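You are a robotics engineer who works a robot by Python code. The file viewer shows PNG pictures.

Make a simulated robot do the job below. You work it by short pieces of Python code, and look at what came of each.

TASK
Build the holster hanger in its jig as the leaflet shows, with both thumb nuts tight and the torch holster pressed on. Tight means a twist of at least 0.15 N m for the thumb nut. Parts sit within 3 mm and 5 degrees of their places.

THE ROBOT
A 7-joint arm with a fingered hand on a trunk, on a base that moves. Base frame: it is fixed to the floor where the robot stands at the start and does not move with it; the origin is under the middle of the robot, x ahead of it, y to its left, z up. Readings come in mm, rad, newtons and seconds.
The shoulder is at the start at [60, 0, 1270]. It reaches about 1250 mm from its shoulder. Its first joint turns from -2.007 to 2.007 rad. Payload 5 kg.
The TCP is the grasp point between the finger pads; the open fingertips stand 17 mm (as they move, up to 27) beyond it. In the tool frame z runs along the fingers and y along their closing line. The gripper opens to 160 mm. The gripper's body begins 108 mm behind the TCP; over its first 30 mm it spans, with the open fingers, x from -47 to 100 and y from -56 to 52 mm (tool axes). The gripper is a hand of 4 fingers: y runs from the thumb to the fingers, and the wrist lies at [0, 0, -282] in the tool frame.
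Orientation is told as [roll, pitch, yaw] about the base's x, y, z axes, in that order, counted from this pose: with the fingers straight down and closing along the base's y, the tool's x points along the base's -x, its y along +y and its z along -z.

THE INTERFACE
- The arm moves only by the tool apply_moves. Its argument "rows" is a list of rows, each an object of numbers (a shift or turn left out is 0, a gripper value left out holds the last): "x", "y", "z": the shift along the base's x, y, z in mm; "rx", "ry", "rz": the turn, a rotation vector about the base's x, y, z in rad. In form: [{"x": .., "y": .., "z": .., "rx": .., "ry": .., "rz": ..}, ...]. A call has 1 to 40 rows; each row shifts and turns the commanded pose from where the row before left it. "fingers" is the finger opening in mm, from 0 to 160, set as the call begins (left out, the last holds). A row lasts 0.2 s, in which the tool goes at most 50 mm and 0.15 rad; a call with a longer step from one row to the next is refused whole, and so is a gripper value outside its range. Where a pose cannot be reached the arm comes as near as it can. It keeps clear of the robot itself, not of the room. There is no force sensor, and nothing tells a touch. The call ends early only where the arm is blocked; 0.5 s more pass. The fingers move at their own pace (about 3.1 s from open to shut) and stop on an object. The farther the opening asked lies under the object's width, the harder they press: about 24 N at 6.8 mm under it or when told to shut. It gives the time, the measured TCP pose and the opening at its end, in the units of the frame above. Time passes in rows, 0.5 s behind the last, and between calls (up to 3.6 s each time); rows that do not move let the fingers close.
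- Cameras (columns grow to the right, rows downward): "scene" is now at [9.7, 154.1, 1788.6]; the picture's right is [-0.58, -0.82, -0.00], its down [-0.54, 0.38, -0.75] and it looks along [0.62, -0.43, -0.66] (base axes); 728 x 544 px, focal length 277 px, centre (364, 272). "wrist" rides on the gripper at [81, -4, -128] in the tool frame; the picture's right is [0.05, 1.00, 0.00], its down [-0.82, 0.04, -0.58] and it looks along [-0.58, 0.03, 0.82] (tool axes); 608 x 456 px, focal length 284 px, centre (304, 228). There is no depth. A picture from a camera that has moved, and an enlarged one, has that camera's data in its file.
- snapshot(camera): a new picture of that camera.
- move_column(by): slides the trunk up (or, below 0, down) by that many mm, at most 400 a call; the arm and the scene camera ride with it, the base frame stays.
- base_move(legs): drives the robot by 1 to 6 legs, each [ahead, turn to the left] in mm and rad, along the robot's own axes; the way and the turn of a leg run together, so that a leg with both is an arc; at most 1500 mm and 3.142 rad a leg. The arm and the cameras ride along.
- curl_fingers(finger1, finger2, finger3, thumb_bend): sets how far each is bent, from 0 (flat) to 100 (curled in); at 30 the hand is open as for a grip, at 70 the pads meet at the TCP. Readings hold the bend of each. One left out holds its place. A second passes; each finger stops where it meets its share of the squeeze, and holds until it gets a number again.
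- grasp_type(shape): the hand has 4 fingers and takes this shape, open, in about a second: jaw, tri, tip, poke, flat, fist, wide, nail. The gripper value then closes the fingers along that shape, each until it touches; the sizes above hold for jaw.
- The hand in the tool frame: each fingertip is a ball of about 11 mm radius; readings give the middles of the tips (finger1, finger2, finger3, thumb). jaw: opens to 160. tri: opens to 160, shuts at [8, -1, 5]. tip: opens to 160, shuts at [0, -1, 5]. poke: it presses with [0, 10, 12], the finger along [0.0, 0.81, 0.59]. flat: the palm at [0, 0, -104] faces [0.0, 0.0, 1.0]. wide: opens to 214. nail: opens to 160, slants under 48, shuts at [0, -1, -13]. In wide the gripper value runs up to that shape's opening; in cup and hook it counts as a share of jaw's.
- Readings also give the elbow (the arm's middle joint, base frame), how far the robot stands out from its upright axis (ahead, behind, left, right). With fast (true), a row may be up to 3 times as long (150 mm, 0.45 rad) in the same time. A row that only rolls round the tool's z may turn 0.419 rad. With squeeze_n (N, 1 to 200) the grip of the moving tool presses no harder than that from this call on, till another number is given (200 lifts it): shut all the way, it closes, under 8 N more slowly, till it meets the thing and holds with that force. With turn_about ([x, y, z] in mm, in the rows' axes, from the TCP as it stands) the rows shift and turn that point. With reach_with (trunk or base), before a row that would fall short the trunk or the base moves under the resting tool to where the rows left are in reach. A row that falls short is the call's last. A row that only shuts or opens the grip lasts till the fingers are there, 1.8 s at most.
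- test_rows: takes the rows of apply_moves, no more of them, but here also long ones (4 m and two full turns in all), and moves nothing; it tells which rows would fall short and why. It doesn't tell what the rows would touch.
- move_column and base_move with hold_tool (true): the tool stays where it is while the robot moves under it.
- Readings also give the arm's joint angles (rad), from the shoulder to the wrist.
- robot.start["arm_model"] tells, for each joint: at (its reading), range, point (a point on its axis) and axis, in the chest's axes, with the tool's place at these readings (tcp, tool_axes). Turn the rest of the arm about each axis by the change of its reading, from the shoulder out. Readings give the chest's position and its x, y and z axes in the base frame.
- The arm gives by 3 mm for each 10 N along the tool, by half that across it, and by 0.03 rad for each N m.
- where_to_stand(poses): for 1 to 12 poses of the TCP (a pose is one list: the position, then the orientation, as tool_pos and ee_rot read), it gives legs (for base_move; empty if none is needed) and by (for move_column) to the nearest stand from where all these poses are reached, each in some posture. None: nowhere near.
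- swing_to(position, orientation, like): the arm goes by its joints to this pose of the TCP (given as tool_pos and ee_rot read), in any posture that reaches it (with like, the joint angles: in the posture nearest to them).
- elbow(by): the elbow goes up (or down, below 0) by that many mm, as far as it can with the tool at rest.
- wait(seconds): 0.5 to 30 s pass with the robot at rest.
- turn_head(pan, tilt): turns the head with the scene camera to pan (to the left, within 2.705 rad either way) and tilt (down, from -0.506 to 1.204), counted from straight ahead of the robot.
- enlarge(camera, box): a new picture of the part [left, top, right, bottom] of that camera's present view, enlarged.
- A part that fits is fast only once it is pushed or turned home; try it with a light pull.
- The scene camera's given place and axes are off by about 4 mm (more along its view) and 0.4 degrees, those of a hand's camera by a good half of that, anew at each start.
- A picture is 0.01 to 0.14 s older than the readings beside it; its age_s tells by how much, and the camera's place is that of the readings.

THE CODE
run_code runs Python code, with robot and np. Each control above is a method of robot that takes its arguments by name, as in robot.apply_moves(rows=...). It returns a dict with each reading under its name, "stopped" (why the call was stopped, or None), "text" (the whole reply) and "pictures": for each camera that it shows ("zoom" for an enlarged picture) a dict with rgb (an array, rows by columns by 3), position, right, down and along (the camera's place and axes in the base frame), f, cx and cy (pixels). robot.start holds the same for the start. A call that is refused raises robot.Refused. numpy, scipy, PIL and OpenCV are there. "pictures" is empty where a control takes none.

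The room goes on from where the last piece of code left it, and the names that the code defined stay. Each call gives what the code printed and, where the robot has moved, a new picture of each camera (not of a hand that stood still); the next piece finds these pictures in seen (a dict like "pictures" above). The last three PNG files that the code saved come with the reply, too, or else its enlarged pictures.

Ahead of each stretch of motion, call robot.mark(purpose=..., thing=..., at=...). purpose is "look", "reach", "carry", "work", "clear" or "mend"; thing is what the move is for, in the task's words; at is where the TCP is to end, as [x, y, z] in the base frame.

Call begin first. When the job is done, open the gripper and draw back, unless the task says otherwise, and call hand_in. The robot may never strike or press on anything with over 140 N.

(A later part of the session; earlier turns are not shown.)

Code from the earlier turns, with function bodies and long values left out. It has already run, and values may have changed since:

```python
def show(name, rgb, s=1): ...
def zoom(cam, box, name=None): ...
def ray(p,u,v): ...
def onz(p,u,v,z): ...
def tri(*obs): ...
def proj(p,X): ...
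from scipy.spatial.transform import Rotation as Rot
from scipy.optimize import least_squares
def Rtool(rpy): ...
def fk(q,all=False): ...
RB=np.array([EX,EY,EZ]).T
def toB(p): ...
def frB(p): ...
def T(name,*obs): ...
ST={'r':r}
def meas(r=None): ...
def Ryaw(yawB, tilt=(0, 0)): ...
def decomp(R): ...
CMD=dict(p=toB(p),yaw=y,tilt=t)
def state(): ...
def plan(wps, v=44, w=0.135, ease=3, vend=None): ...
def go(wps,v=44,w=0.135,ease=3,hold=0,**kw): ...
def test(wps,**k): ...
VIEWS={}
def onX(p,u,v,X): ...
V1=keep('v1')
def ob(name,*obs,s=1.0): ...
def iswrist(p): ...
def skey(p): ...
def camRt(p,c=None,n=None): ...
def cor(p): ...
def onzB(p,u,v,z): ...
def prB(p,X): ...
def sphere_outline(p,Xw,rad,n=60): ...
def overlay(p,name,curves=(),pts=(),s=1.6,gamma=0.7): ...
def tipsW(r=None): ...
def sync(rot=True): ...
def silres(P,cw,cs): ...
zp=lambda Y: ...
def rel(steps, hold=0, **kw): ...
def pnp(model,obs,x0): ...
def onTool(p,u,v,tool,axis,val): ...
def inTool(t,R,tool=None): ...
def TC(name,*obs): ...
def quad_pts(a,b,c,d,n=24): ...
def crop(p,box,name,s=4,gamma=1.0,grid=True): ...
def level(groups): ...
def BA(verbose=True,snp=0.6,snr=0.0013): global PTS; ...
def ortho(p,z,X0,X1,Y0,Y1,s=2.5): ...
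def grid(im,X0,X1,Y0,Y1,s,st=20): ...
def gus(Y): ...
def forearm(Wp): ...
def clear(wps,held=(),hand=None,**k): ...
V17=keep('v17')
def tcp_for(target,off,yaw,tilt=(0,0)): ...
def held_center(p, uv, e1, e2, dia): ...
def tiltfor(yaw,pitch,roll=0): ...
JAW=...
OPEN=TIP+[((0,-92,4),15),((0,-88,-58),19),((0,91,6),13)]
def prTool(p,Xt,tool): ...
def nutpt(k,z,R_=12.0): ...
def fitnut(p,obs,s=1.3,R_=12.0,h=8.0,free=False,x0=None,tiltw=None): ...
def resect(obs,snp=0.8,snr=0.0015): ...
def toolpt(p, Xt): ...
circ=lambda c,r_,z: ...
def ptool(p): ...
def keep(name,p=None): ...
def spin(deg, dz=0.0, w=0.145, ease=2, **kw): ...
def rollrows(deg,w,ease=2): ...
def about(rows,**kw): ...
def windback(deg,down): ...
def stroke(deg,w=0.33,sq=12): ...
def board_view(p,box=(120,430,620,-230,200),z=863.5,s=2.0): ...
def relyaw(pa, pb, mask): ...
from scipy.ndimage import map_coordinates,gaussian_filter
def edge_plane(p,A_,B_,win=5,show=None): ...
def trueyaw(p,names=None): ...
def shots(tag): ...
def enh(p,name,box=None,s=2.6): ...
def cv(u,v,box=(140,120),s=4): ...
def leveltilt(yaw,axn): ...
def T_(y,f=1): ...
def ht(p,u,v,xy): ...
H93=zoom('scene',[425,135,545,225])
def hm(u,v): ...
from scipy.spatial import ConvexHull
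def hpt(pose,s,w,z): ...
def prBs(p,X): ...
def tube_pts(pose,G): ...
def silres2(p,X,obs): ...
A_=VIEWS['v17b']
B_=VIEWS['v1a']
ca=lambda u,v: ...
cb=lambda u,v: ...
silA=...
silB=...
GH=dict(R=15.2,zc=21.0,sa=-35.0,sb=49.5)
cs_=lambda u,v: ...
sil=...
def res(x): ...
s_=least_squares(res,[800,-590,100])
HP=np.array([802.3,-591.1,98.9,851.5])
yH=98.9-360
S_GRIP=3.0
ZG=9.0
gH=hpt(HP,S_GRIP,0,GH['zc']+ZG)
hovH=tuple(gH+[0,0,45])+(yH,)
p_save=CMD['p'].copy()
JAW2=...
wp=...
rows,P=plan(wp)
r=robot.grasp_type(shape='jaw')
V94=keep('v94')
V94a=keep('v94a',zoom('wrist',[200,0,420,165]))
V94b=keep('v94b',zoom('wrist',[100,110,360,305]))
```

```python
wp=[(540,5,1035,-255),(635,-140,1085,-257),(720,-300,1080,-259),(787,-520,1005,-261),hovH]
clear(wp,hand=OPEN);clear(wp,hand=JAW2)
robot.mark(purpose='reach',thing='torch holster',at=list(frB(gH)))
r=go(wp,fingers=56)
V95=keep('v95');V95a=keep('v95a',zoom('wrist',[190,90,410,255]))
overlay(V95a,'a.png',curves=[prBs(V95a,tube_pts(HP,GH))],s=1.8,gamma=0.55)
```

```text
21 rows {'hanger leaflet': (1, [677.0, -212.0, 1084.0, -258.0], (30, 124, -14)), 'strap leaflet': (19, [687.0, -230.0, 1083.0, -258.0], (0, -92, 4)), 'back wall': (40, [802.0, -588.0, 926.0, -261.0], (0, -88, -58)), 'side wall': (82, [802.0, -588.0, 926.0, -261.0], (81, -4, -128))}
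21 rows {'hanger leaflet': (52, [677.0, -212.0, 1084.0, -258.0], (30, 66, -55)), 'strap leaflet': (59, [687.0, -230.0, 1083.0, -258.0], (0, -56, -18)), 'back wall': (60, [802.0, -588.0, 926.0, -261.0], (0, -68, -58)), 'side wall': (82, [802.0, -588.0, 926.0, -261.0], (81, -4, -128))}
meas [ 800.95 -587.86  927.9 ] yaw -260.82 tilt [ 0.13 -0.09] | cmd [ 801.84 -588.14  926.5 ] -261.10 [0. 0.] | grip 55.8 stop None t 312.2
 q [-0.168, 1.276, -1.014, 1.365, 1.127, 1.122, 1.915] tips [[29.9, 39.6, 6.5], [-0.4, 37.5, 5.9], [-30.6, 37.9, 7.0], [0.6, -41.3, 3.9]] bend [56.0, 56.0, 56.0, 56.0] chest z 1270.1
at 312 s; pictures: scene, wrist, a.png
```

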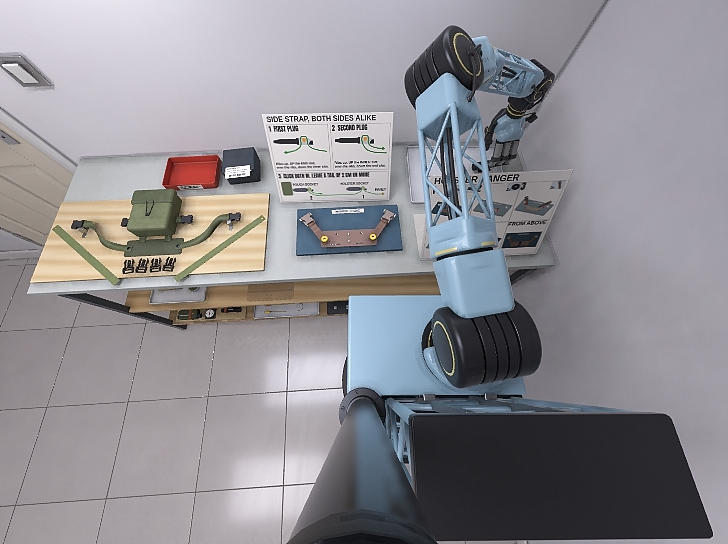

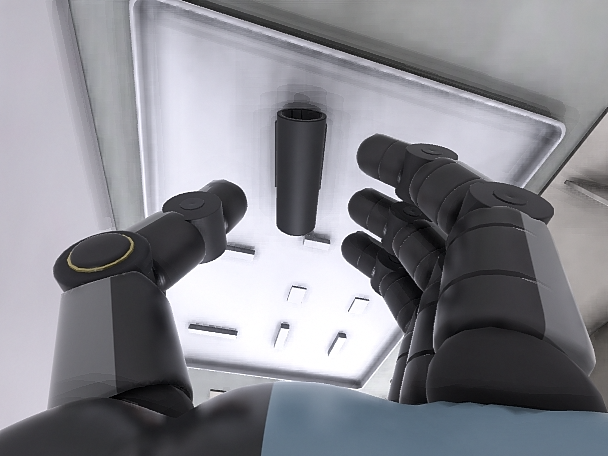

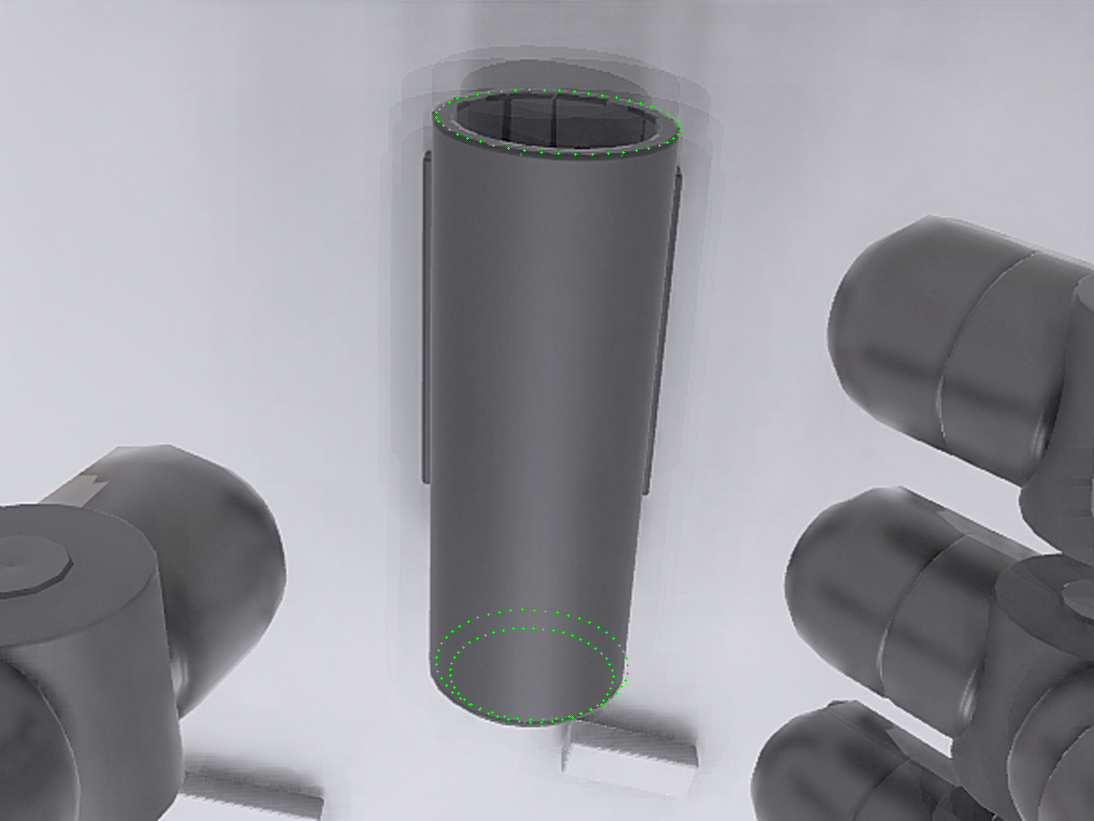

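```python
c9=lambda u,v:np.array([u/1.8,v/1.8])
enh(V95a,'a.png',(220,30,400,290),3.6);enh(V95a,'b.png',(220,220,400,420),3.6)
from scipy.ndimage import map_coordinates
def sil_auto(p,pose,G,thr=None,skip=None,n=3):
    # silhouette edge points near the predicted outline of the tube
    q=prBs(p,tube_pts(pose,G));h=ConvexHull(q);V=q[h.vertices];g=gaussian_filter(p['rgb'].astype(float).mean(2),0.6);out=[]
    for a_,b_ in zip(V,np.roll(V,-1,0)):
        L=np.linalg.norm(b_-a_);m=max(1,int(L/12));nrm=np.array([(b_-a_)[1],-(b_-a_)[0]])/L
        for t in (np.arange(m)+0.5)/m:
            c=a_+t*(b_-a_)
            if skip and skip(c): continue
            s=np.arange(-7,7.01,0.25);v=map_coordinates(g,[c[1]+s*nrm[1]-0.5,c[0]+s*nrm[0]-0.5],order=1);d=np.gradient(v)
            i=d.argmax()
            if d[i]>3 and 2<i<len(s)-3:
                w=d[i-2:i+3];out.append(c+nrm*(s[i-2:i+3]*w).sum()/w.sum())
    return np.array(out)
S95=sil_auto(V95a,HP,GH,skip=lambda c:78<c[1]<280);print(len(S95))
overlay(V95a,'c.png',curves=[S95],s=1.8,gamma=0.55)
```

```text
65
at 312 s; pictures: a.png, b.png, c.png
```

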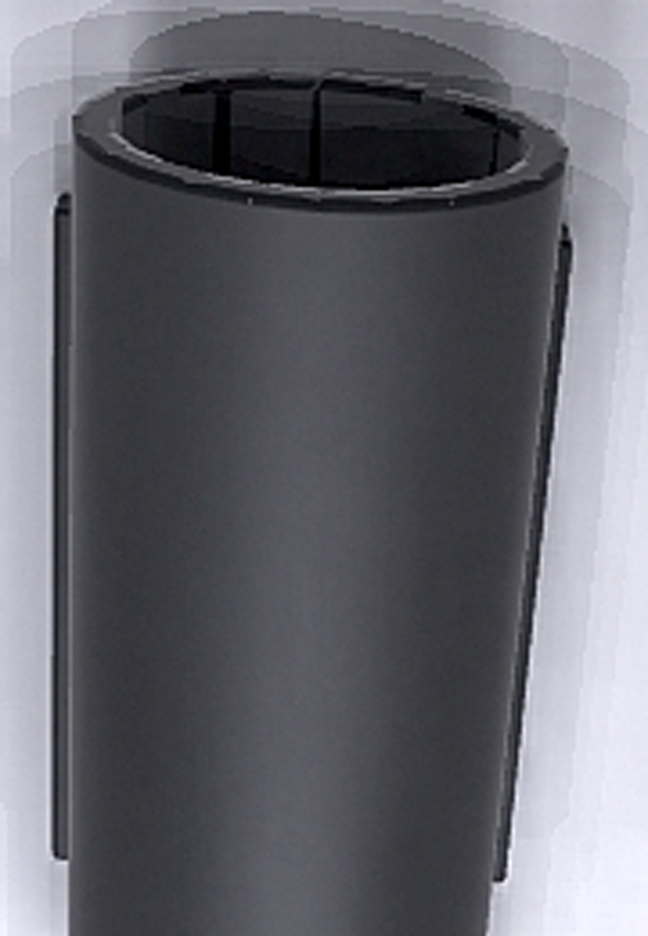

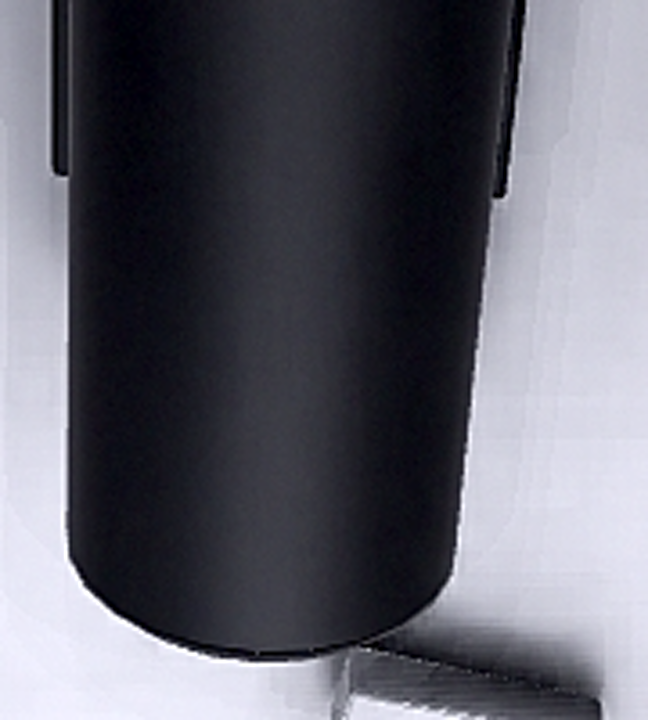

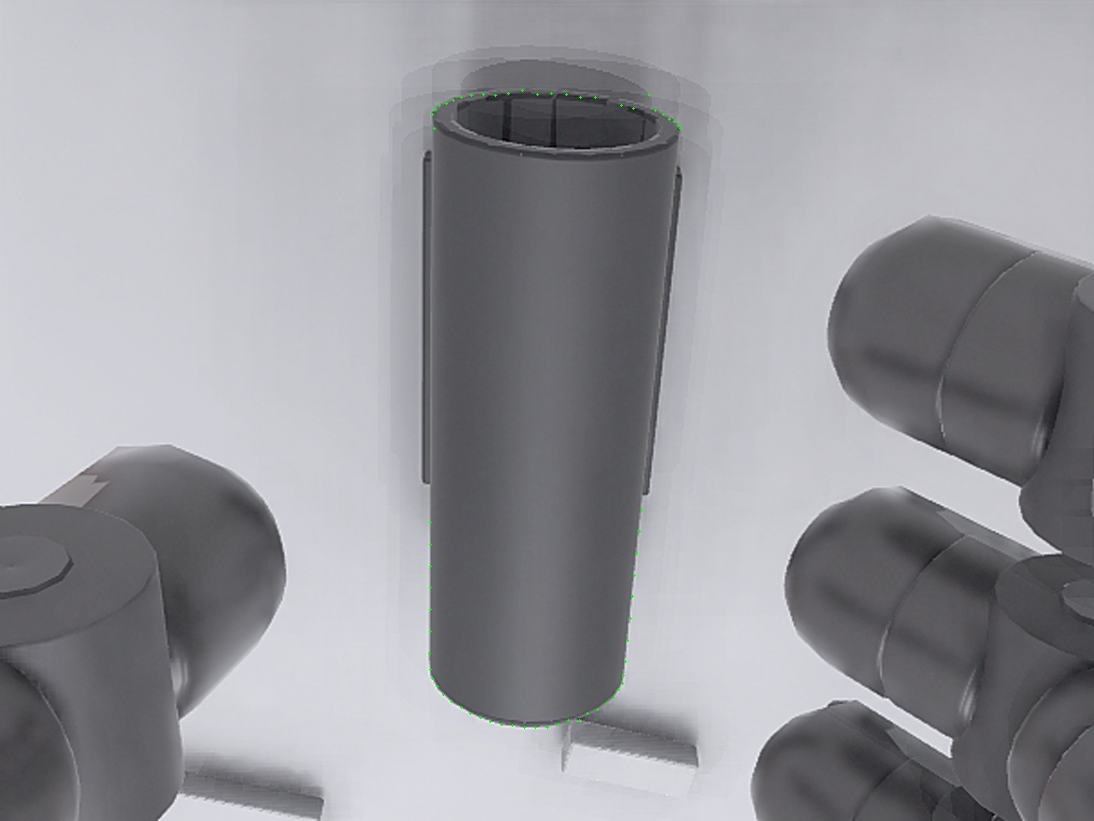

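```python
cc=lambda u,v:np.array([220+u/3.6,30+v/3.6])
def res(x):
    pA=np.r_[x[0:3],851.5];pB=np.r_[x[3:6],851.5];pC=np.r_[x[13:17]];G=dict(R=x[6],zc=x[7],sa=x[8],sb=x[9]);L,W,T=x[10:13]
    e=[silres2(A_,tube_pts(pA,G),silA),silres2(B_,tube_pts(pB,G),silB),silres2(V95a,tube_pts(pC,G),S95)*0.5]
    for (s,w,z),o in [((-L/2,W/2,0),ca(311,111)),((L/2,W/2,0),ca(916,113)),((-L/2,W/2,T),ca(300,155)),((L/2,W/2,T),ca(917,156))]: e.append(prB(A_,hpt(pA,s,w,z))-o)
    for (s,w,z),o in [((L/2,W/2,0),cb(277,259)),((L/2,W/2,T),cb(270,277)),((-L/2,W/2,T),cb(127,694)),((L/2,-W/2,T),cb(604,399)),((-L/2,-W/2,T),cb(444,807))]: e.append(prB(B_,hpt(pB,s,w,z))-o)
    for (s,w,z),o in [((-L/2,-W/2,0),cc(56,193)),((L/2,-W/2,T),cc(52,860)),((-L/2,W/2,0),cc(569,227)),((L/2,W/2,T),cc(505,883))]: e.append(prB(V95a,hpt(pC,s,w,z))-o)
    e.append([(x[16]-851.5)/1.0])
    return np.concatenate(e)
sol=least_squares(res,[805.6,-575,101,720,-589,108,15.2,21,-35,49.5,50,35,5,802,-591,99,851.5],loss='soft_l1');print(sol.x,np.sqrt((sol.fun**2).mean()));print(np.round(sol.fun[-9:],1))
x=sol.x;GH=dict(R=x[6],zc=x[7],sa=x[8],sb=x[9],L=x[10],W=x[11],T=x[12]);HP=x[13:17].copy()
tcp_=toolpt(V95a,[0,0,0]);xd=toolpt(V95a,[100,0,0])-tcp_;ypic=np.degrees(np.arctan2(xd[1],xd[0]))-180
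print('tcp',tcp_,'yaw',ypic,xd)
tgt=tcp_for(hpt(HP,S_GRIP,0,GH['zc']),[0,-0.5,ZG],HP[2]-360);print('target',tgt,'move',tgt-tcp_,'dyaw',HP[2]-360-ypic)
```

```text
[ 806.74 -574.83  100.6   719.95 -589.1   108.34   15.45   20.38  -35.1
   50.22   49.99   35.83    4.55  802.66 -590.51   98.52  851.64] 0.6930821475197272
[ 1.1  0.5  0.4  0.1 -0.6 -0.1 -0.5  0.5  0.1]
tcp [ 801.82 -589.35  928.33] yaw -260.7920268273459 [ 16.01 -98.73  -0.3 ]
target [ 801.72 -587.62  881.02] move [ -0.1    1.74 -47.31] dyaw -0.6910269812572665
at 312 s; pictures: none, as the robot has not moved
```

```python
t_=CMD['p']+[-0.1,1.74,-47.3]
robot.mark(purpose='reach',thing='torch holster',at=list(frB(t_)))
r=go([tuple(t_)+(CMD['yaw']-0.7,)],v=16,ease=2,fingers=44)
V96a=keep('v96a',zoom('wrist',[180,90,420,270]))
r=rel([(0,0,0)],hold=1,fingers=0,squeeze_n=200)
V97a=keep('v97a',zoom('wrist',[180,90,420,270]))
overlay(V96a,'a.png',s=1.8,gamma=0.55);overlay(V97a,'b.png',s=1.8,gamma=0.55)
```

```text
meas [ 801.92 -586.22  880.8 ] yaw -261.28 tilt [ 0.01 -0.06] | cmd [ 801.74 -586.4   879.2 ] -261.80 [0. 0.] | grip 43.8 stop None t 313.5
 q [-0.152, 1.325, -0.97, 1.349, 1.152, 1.072, 1.92] tips [[30.1, 32.1, 7.0], [0.3, 32.5, 6.5], [-30.2, 32.0, 5.4], [0.4, -32.9, 2.5]] bend [59.0, 59.0, 60.0, 59.0] chest z 1270.1
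meas [ 802.01 -586.04  881.  ] yaw -261.28 tilt [ 0.01 -0.06] | cmd [ 801.74 -586.4   879.2 ] -261.80 [0. 0.] | grip 26.8 stop None t 315.1
 q [-0.152, 1.323, -0.97, 1.349, 1.152, 1.072, 1.92] tips [[31.1, 22.0, 5.6], [-0.7, 21.4, 6.3], [-29.6, 23.3, 6.6], [-0.1, -26.1, 4.0]] bend [65.0, 64.0, 64.0, 63.0] chest z 1270.1
at 315 s; pictures: scene, wrist, a.png, b.png
```

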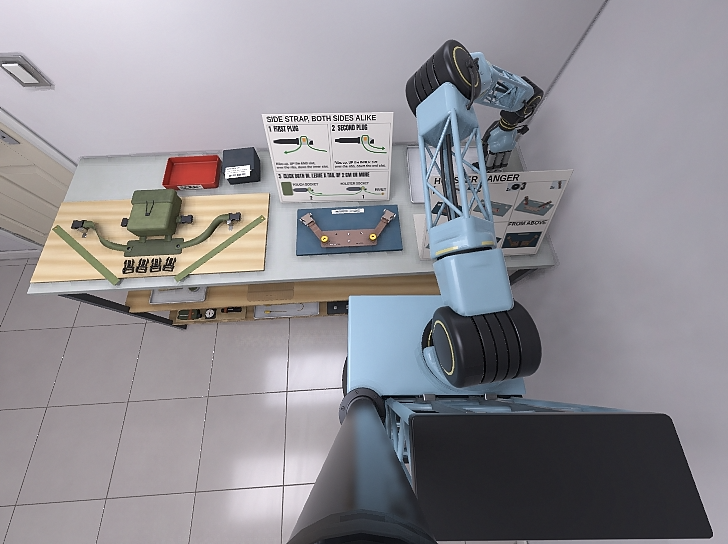

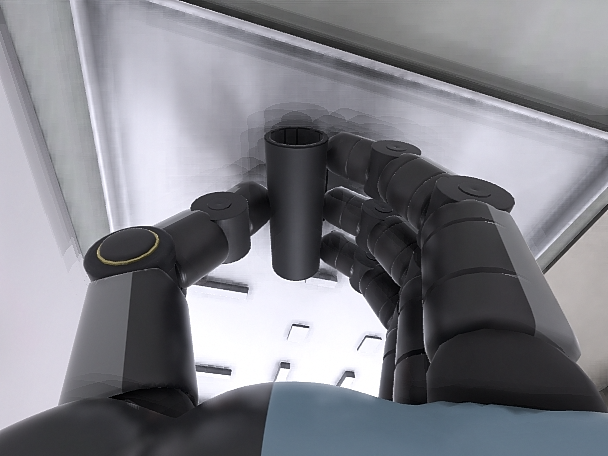

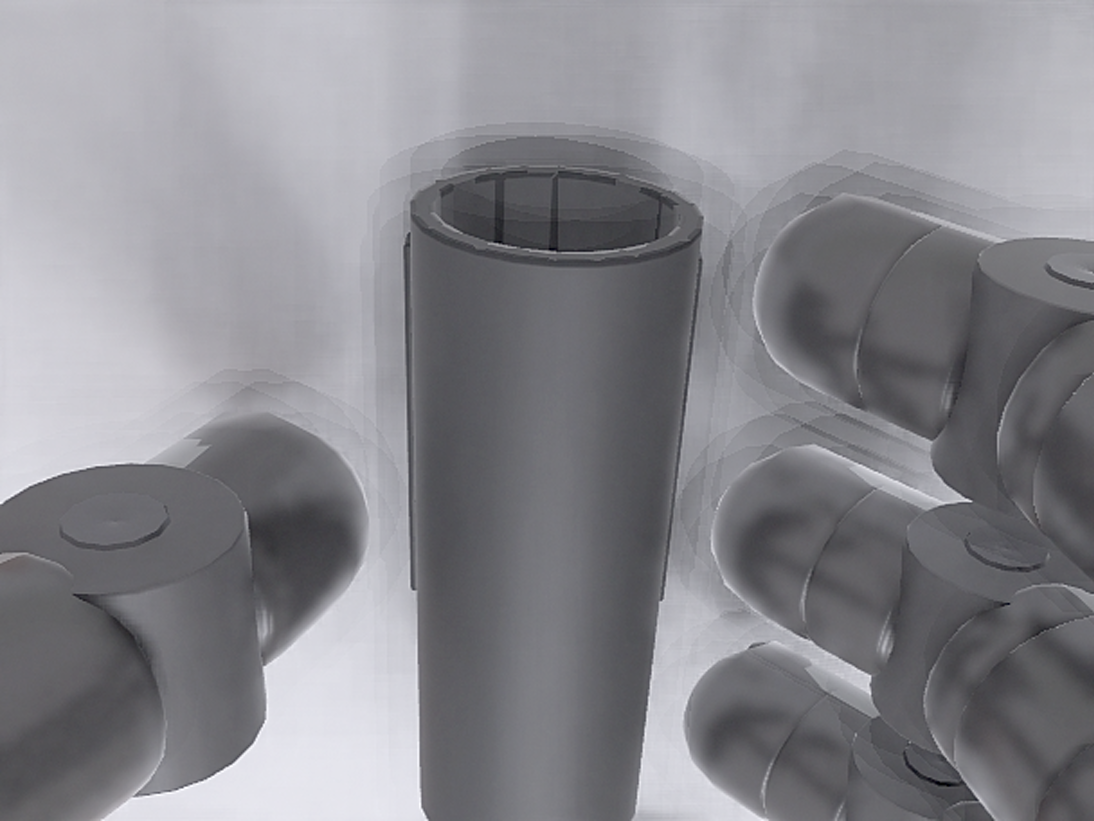

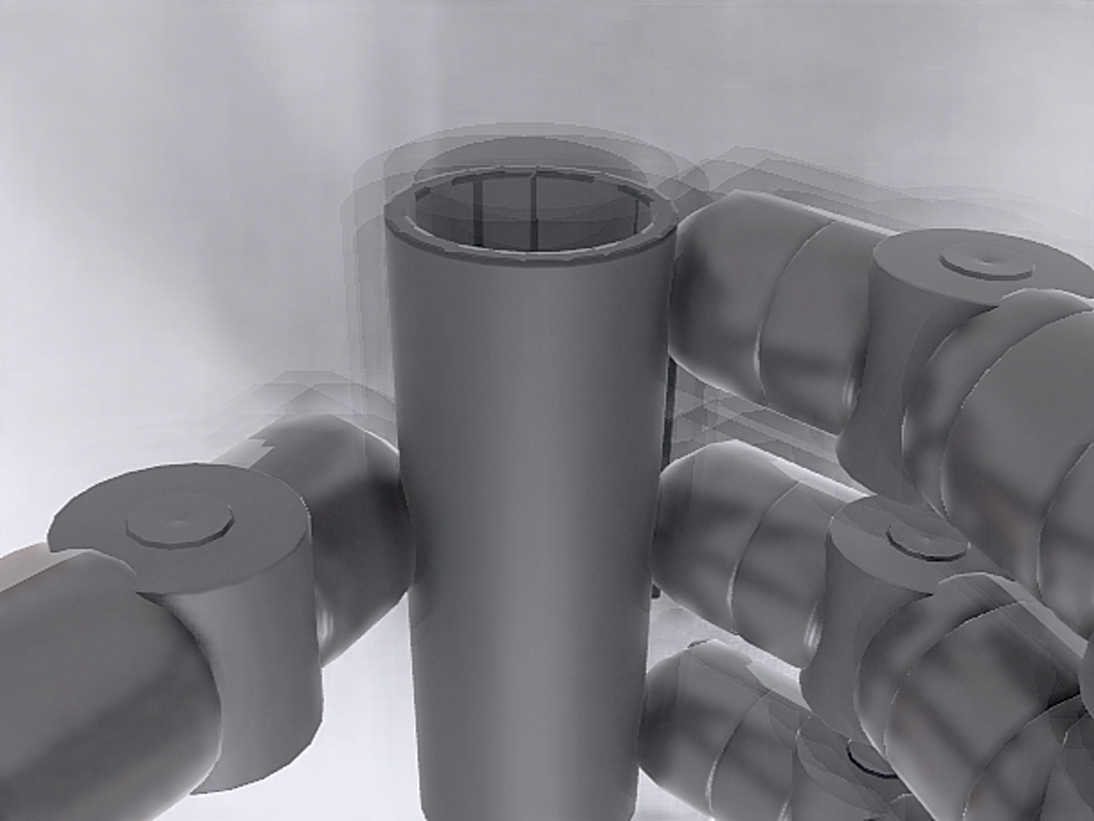

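```python
V97b=keep('v97b',zoom('wrist',[200,105,440,285]))
V97c=keep('v97c',zoom('wrist',[245,105,350,184]))
enh(V96a,'a.png',(200,70,420,190),5);enh(V97a,'b.png',(190,70,410,190),5);overlay(V97b,'c.png',s=1.8,gamma=0.5)
```

```text
at 315 s; pictures: a.png, b.png, c.png
```

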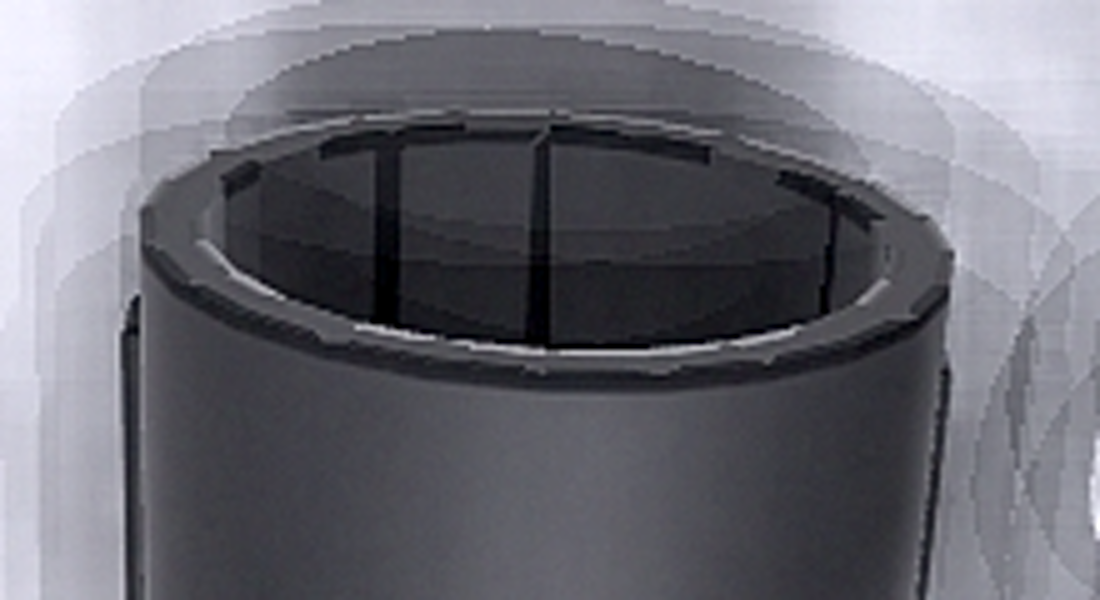

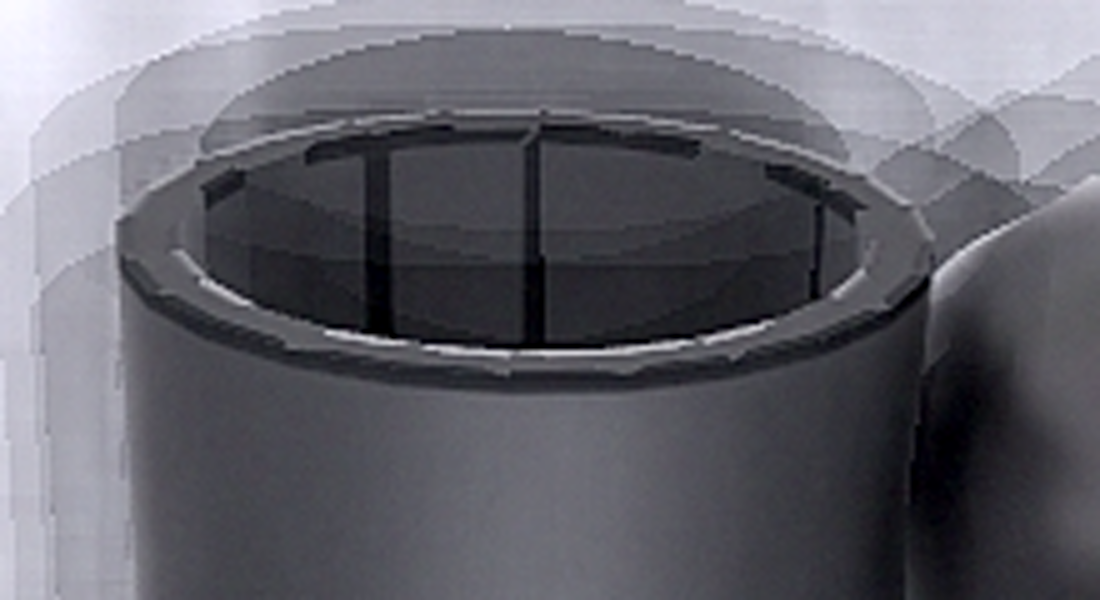

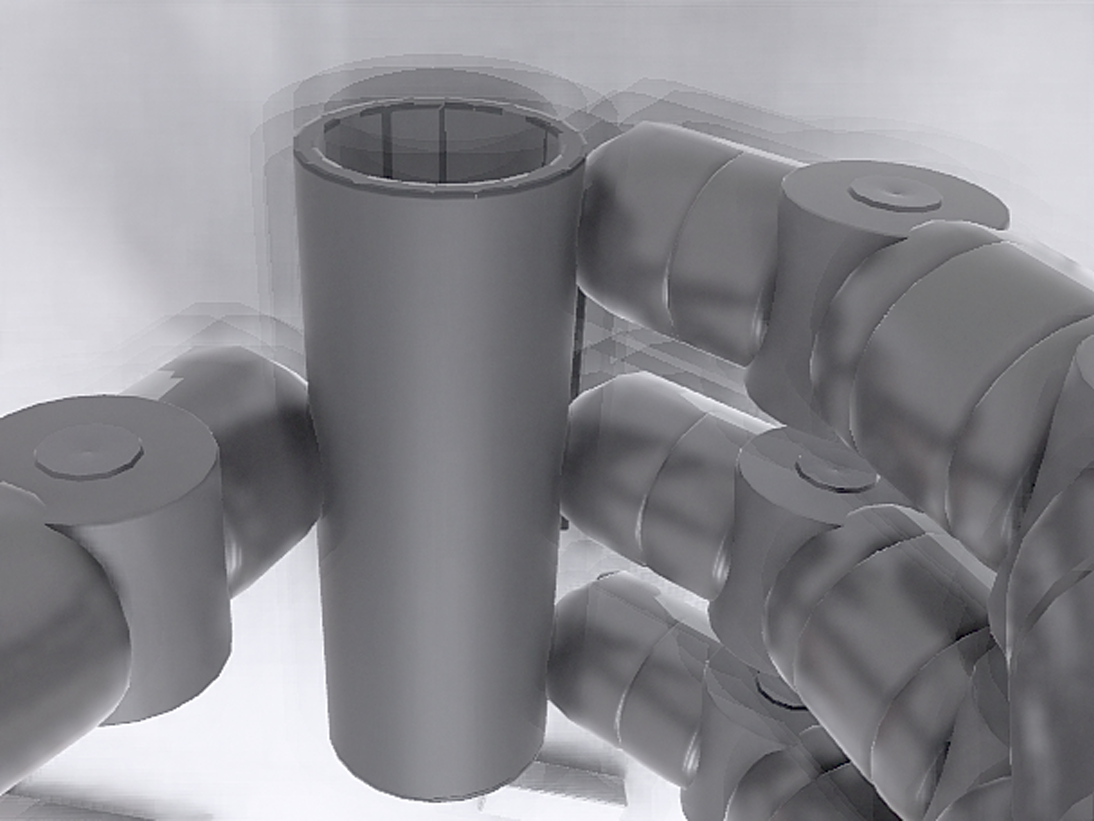

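```python
R_H0=np.array([[-1,0,0],[0,1,0],[0,0,-1.]])   # holster (s,w,z) -> tool
def h2t(x,Xh): return x[:3]+(Rot.from_rotvec(x[3:6]).as_matrix()@R_H0@np.atleast_2d(Xh).T).T
P0=np.zeros(4);TUBE=tube_pts(P0,GH)
def prT(p,Xt): return np.array([prTool(p,X,p['tool']) for X in np.atleast_2d(Xt)])
def silT(p,x,obs):
    q=prT(p,h2t(x,TUBE));h=ConvexHull(q);return np.array([(h.equations[:,:2]@o+h.equations[:,2]).max() for o in obs])
L_,W_,T_b=GH['L'],GH['W'],GH['T']
ka=lambda u,v:np.array([200+u/5,70+v/5]);kb=lambda u,v:np.array([190+u/5,70+v/5])
sA=[ka(*q) for q in [(141,215),(141,400),(144,590),(953,262),(940,400),(921,590),(545,111),(350,120),(740,126),(200,160),(880,180)]]+[c9(*q) for q in [(418,620),(421,780),(657,620),(641,780)]]
Rtool_b=RB.T@V96a['tool'][1]
def res(x):
    up=Rtool_b@(Rot.from_rotvec(x[3:6]).as_matrix()@R_H0@[0,0,1.])
    e=[silT(V96a,x,sA),up[:2]/0.003]
    for Xh,o in [((-L_/2,-W_/2,0),ka(128,296)),((L_/2,-W_/2,T_b),c9(410,590)),((L_/2,W_/2,T_b),c9(664,600)),((-L_/2,W_/2,0),ka(951,366))]: e.append(prT(V96a,h2t(x,Xh))[0]-o)
    return np.concatenate(e)
s96=least_squares(res,[3,-0.5,29.4,0,0,0],x_scale=[1,1,1,.02,.02,.02]);print(s96.x[:3],np.degrees(s96.x[3:]),np.round(s96.fun,1))
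MARK={}
for nm_,o in [('bot',ka(545,135)),('top',ka(540,373))]:
    q=least_squares(lambda wz:prT(V96a,h2t(s96.x,[GH['sa'],wz[0],wz[1]]))[0]-o,[0,20]);MARK[nm_]=np.r_[GH['sa'],q.x]
print(MARK)
sB=[kb(*q) for q in [(117,235),(125,400),(137,590),(934,250),(520,111),(330,123),(720,124),(185,170),(860,175)]]
sB2=[c9(*q) for q in [(302,280),(320,560),(328,720),(557,560),(544,730),(437,801),(370,785),(505,785)]]
def res(x):
    e=[silT(V97a,x,sB),silT(V97b,x,sB2),prT(V97a,h2t(x,MARK['bot']))[0]-kb(535,135),prT(V97a,h2t(x,MARK['top']))[0]-kb(507,373),prT(V97b,h2t(x,(L_/2,W_/2,T_b)))[0]-c9(568,528)]
    return np.concatenate(e)
s97=least_squares(res,s96.x,x_scale=[1,1,1,.02,.02,.02]);print(s97.x[:3],np.degrees(s97.x[3:]),np.round(s97.fun,1))
XH=s97.x.copy()
```

```text
[ 3.43  0.11 28.06] [-0.22  0.16  0.21] [ 0.1  0.4  0.4 -0.6 -0.4  0.2  0.6  0.1  2.6 -0.1  1.1 -0.4 -0.6 -0.8
  0.6  0.5  0.1  1.1 -0.5  0.6  0.9 -0.6  1.4 -1.3 -6. ]
{'bot': array([-35.1 ,  -0.25,   7.88]), 'top': array([-35.1 ,  -0.29,  35.48])}
[ 3.47 -1.25 28.49] [-0.95  0.59 -1.59] [ 0.3  0.5  0.4 -0.2 -0.1  0.2  1.  -0.7 -0.5 -0.2 -0.8  0.2 -0.2 -0.5
  0.1  0.1  0.3 -0.6 -0.6 -0.3  0.4 -0.2  0.6]
at 315 s; pictures: none, as the robot has not moved
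```

```python
SNAP=(PTS['snapFar']+PTS['snapNear'])/2;AH=179.65
def pose_for(XH,base_xyz,a=AH):
    Rh=RB@Rot.from_euler('z',a,degrees=True).as_matrix()     # holster axes in the base frame
    Rt=Rh@(Rot.from_rotvec(XH[3:6]).as_matrix()@R_H0).T
    y,t=decomp(Rt);y=y+360*round((-180-y)/360)
    return np.r_[np.array(base_xyz)-RB.T@Rt@XH[:3],y,t]
XH[4]=np.radians(0.3)
hvJ=pose_for(XH,[SNAP[0],SNAP[1],879.6+22]);print(hvJ)
heldH=[((x,-1,8),17) for x in (-35,-15,5,25)]+[((x,y,24),7) for x in (-18,25) for y in (-14,12)]
wp=[(800,-583,930,-261.8),(782,-510,1020,-253),(715,-300,1085,-230),(625,-135,1075,-204),(520,-40,990,-183,hvJ[4],hvJ[5]),tuple(hvJ)]
clear(wp,held=heldH,hand=JAW);test(wp)
robot.mark(purpose='carry',thing='torch holster to the snap studs',at=list(frB(hvJ[:3])))
```

```text
[ 498.37  -30.2   930.09 -181.94    0.95    0.28]
21 rows {'hanger leaflet': (54, [674.0, -213.0, 1082.0, -217.0], (-30, 58, -55)), 'strap leaflet': (76, [703.0, -271.0, 1085.0, -226.0], (0, -42, -17)), 'back wall': (68, [802.0, -586.0, 886.0, -262.0], (0, -60, -58)), 'side wall': (84, [802.0, -586.0, 879.0, -262.0], (81, -4, -128))}
21 every row is in reach
fingertips at the last pose, as now bent (base frame): [[502.0, 171.0, 925.0], [474.0, 159.0, 925.0], [447.0, 147.0, 925.0], [456.0, 203.0, 928.0]]
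at 315 s; pictures: scene, wrist
```

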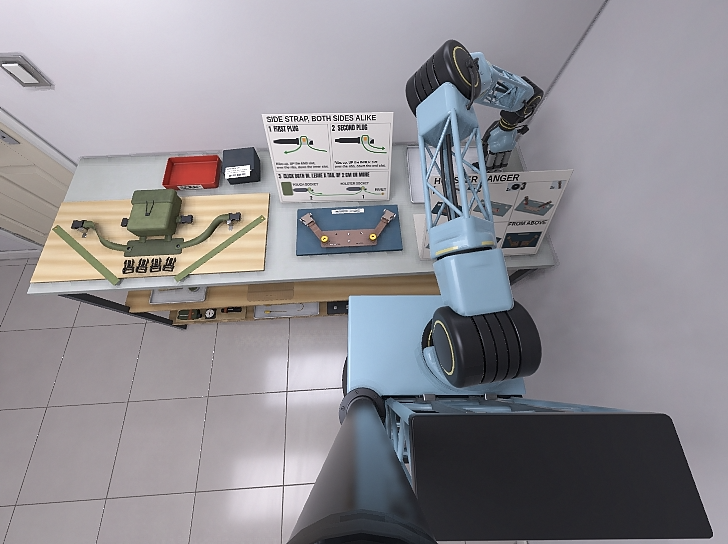

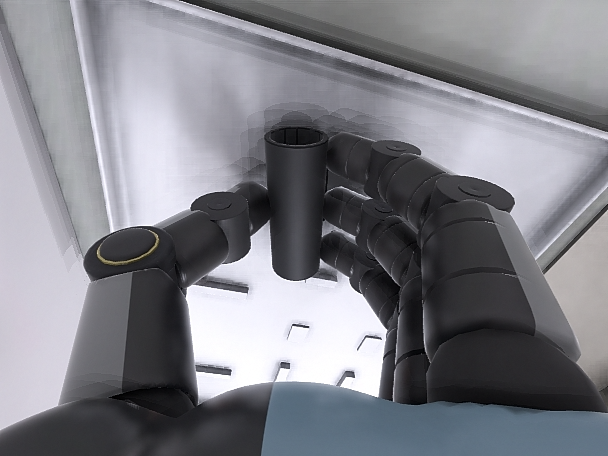

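```python
r=go(wp,v=42)
V98=keep('v98');V98a=keep('v98a',zoom('wrist',[180,90,420,270]));V98b=keep('v98b',zoom('wrist',[200,105,440,285]))
V98l=keep('v98l',zoom('wrist',[100,0,340,180]));V98r=keep('v98r',zoom('wrist',[290,0,530,180]))
vis=lambda p:[k for k in PTS if not k.startswith(('t ','pad','pin','nest')) and np.all(np.abs(prB(p,PTS[k])-[304,228])<[304,228])]
overlay(V98b,'a.png',curves=[prT(V98b,h2t(XH,TUBE))],pts=[prB(V98b,PTS[k]) for k in vis(V98b)],s=1.8,gamma=0.6)
overlay(V98l,'b.png',pts=[prB(V98l,PTS[k]) for k in vis(V98l)],s=1.8);overlay(V98r,'c.png',pts=[prB(V98r,PTS[k]) for k in vis(V98r)],s=1.8)
print({k:np.round(prB(V98,PTS[k]),1) for k in vis(V98)})
```

```text
meas [497.32 -30.68 930.9 ] yaw -181.57 tilt [0.76 0.67] | cmd [498.37 -30.2  930.09] -181.94 [0.95 0.28] | grip 26.8 stop None t 320.0
 q [-1.154, 0.777, -0.716, 2.279, 1.175, 0.543, 1.021] tips [[29.8, 20.6, 6.9], [-0.7, 21.4, 6.3], [-29.6, 23.3, 6.6], [-0.1, -26.1, 4.0]] bend [65.0, 64.0, 64.0, 63.0] chest z 1270.1
{'jig fl': array([ 66.2, 206.1]), 'jig fr': array([525.1, 218.2]), 'lf fl': array([560.2, 253.2]), 'slotL i': array([259.8, 190.3]), 'slotR i': array([330.9, 192.5]), 'slotR o': array([384.9, 194. ]), 'snapFar': array([295.9, 144. ]), 'snapNear': array([295.4, 182.8]), 'studL': array([168. , 175.8]), 'studR': array([421.2, 183.6]), 'tipL': array([225.5, 135.5]), 'tipR': array([366.7, 139.4])}
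at 320 s; pictures: scene, wrist, a.png, b.png, c.png
```

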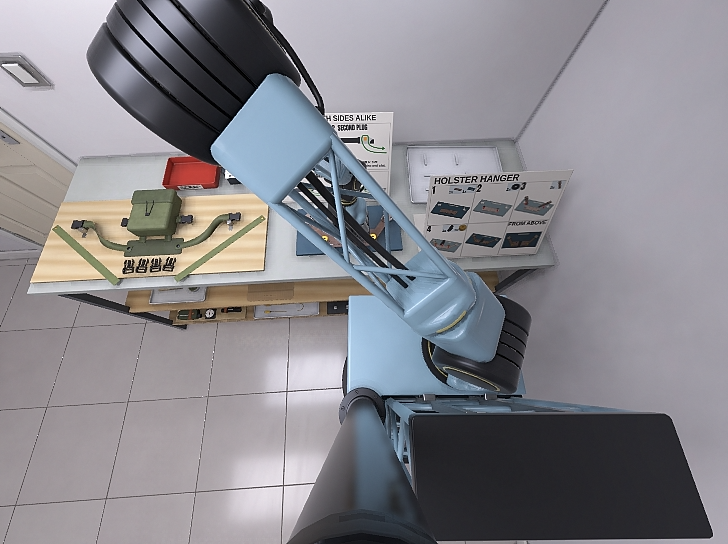

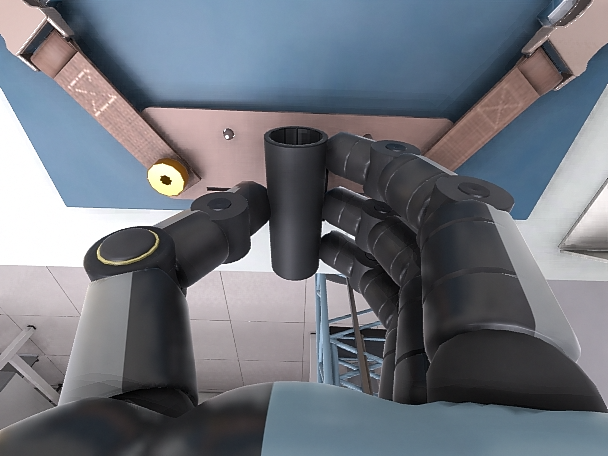

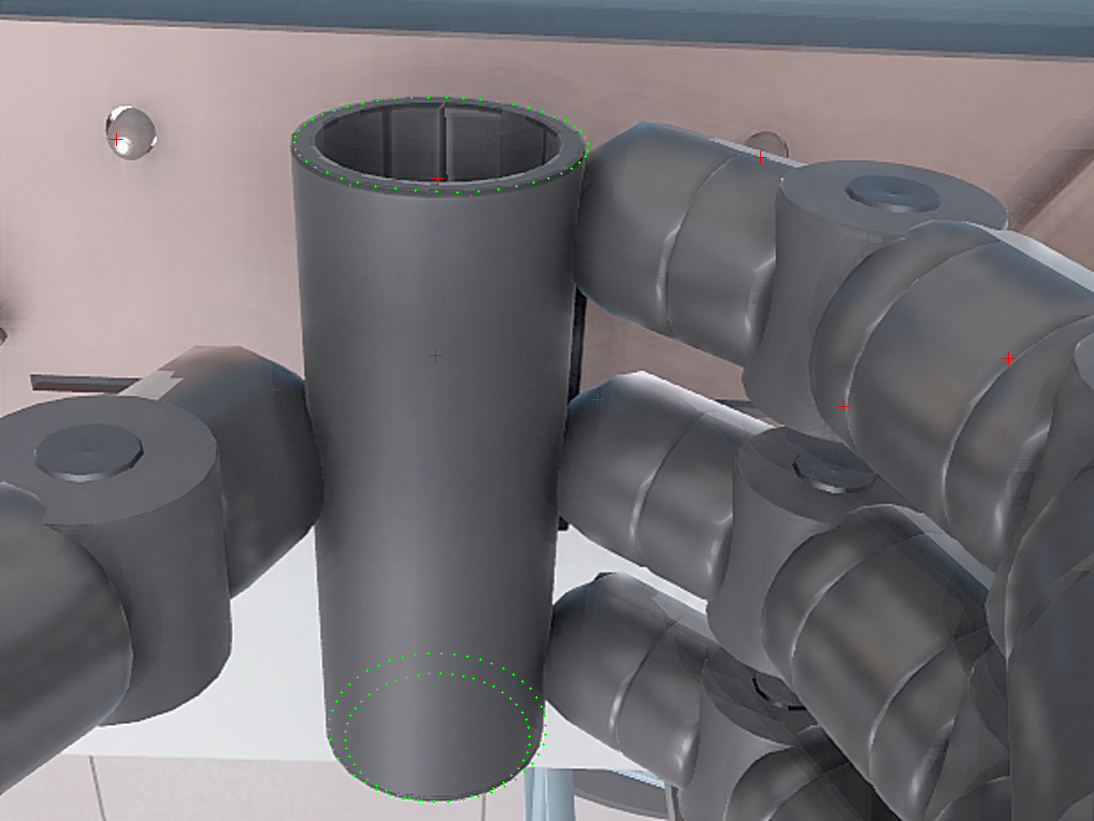

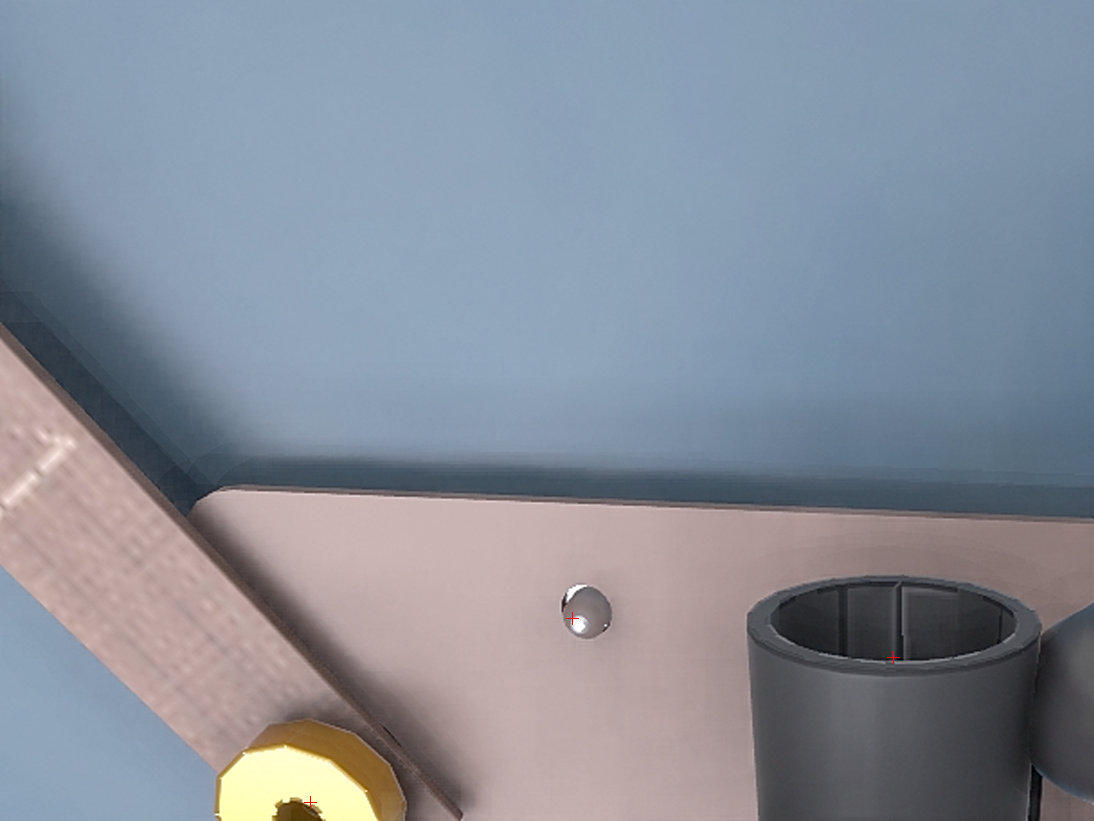

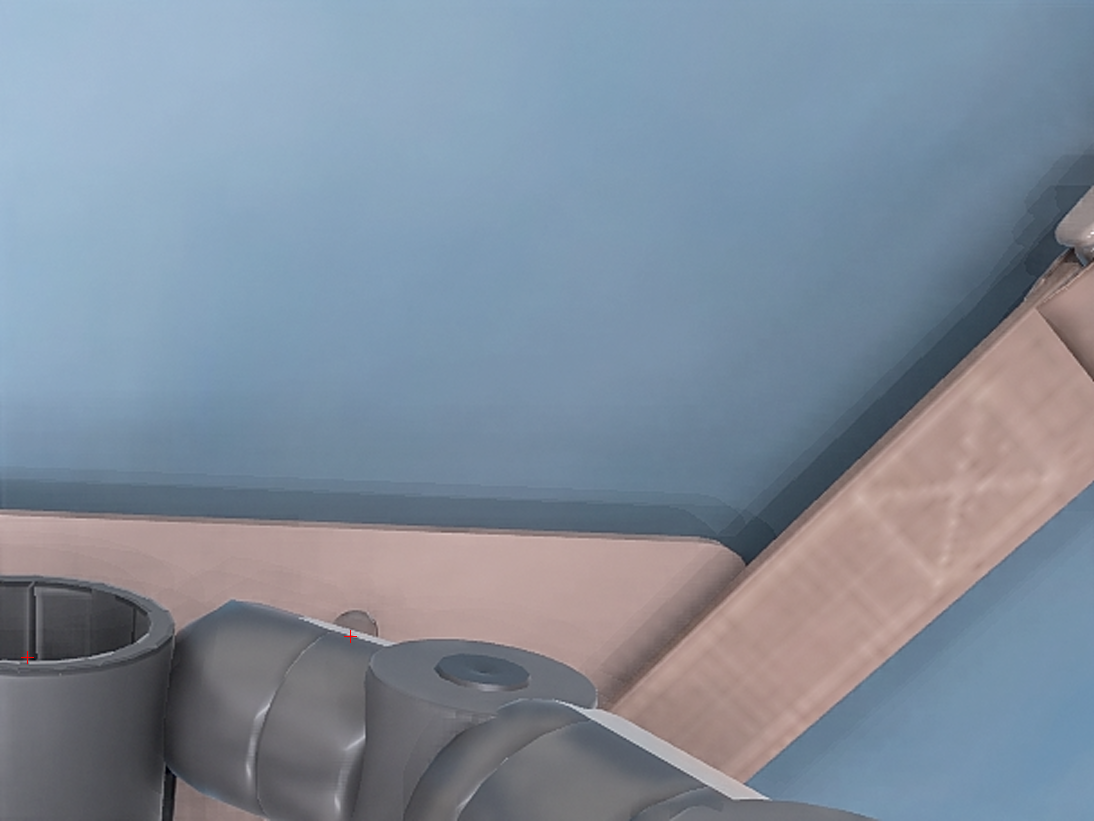

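```python
V98c=keep('v98c',zoom('wrist',[135,110,255,200]));V98d=keep('v98d',zoom('wrist',[20,160,140,250]));V98e=keep('v98e',zoom('wrist',[470,170,590,260]))
overlay(V98c,'a.png',s=1.8);overlay(V98d,'b.png',s=1.3);overlay(V98e,'c.png',s=1.3)
resect([('tipL',V94a,406/1.8,506/1.8),('snapNear',V94a,752/1.8,238/1.8),('snapFar',V94a,545/1.8,145/1.8),('slotL i',V94a,725/1.8,469/1.8),('slotR i',V94a,910/1.8,26/1.8),('jig fl',V94b,857/1.8,622/1.8),('label lf',V94,123,60.5),('label ln',V94,148.5,70.5)])
for n_,u,v,z in [('snapNear',752,238,879.6),('snapFar',545,145,879.6),('snapNear base',749,236,875.6),('snapFar base',545,145,875.6),('tipL',406,506,879.8),('holeL',405,496,875.6),('slotL o',617,730,875.6),('slotL i',725,469,875.6),('edge',421,0,875.6),('edge',232,750,875.6)]: print(n_,onzB(V94a,u/1.8,v/1.8,z))
print('nutL',onzB(V94b,830/1.8,258/1.8,893.7))
```

```text
resect [0.16 1.61 0.03] [ 0.04 -0.05  0.  ] res [-0.37 -0.59  0.32  0.55  0.85  1.86  1.25  0.68 -0.57 -0.76  0.15 -1.45
  0.41  1.99 -3.82 -3.59]
snapNear [487.87 -28.55 879.6 ]
snapFar [515.87 -28.88 879.6 ]
snapNear base [487.7 -28.6 875.6]
snapFar base [515.77 -28.87 875.6 ]
tipL [519.97  16.22 879.8 ]
holeL [520.46  15.91 875.6 ]
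slotL o [479.6   37.38 875.6 ]
slotL i [479.19  -2.32 875.6 ]
edge [534.52 -37.23 875.6 ]
edge [535.28  60.26 875.6 ]
nutL [495.06  55.77 893.7 ]
at 320 s; pictures: a.png, b.png, c.png
```

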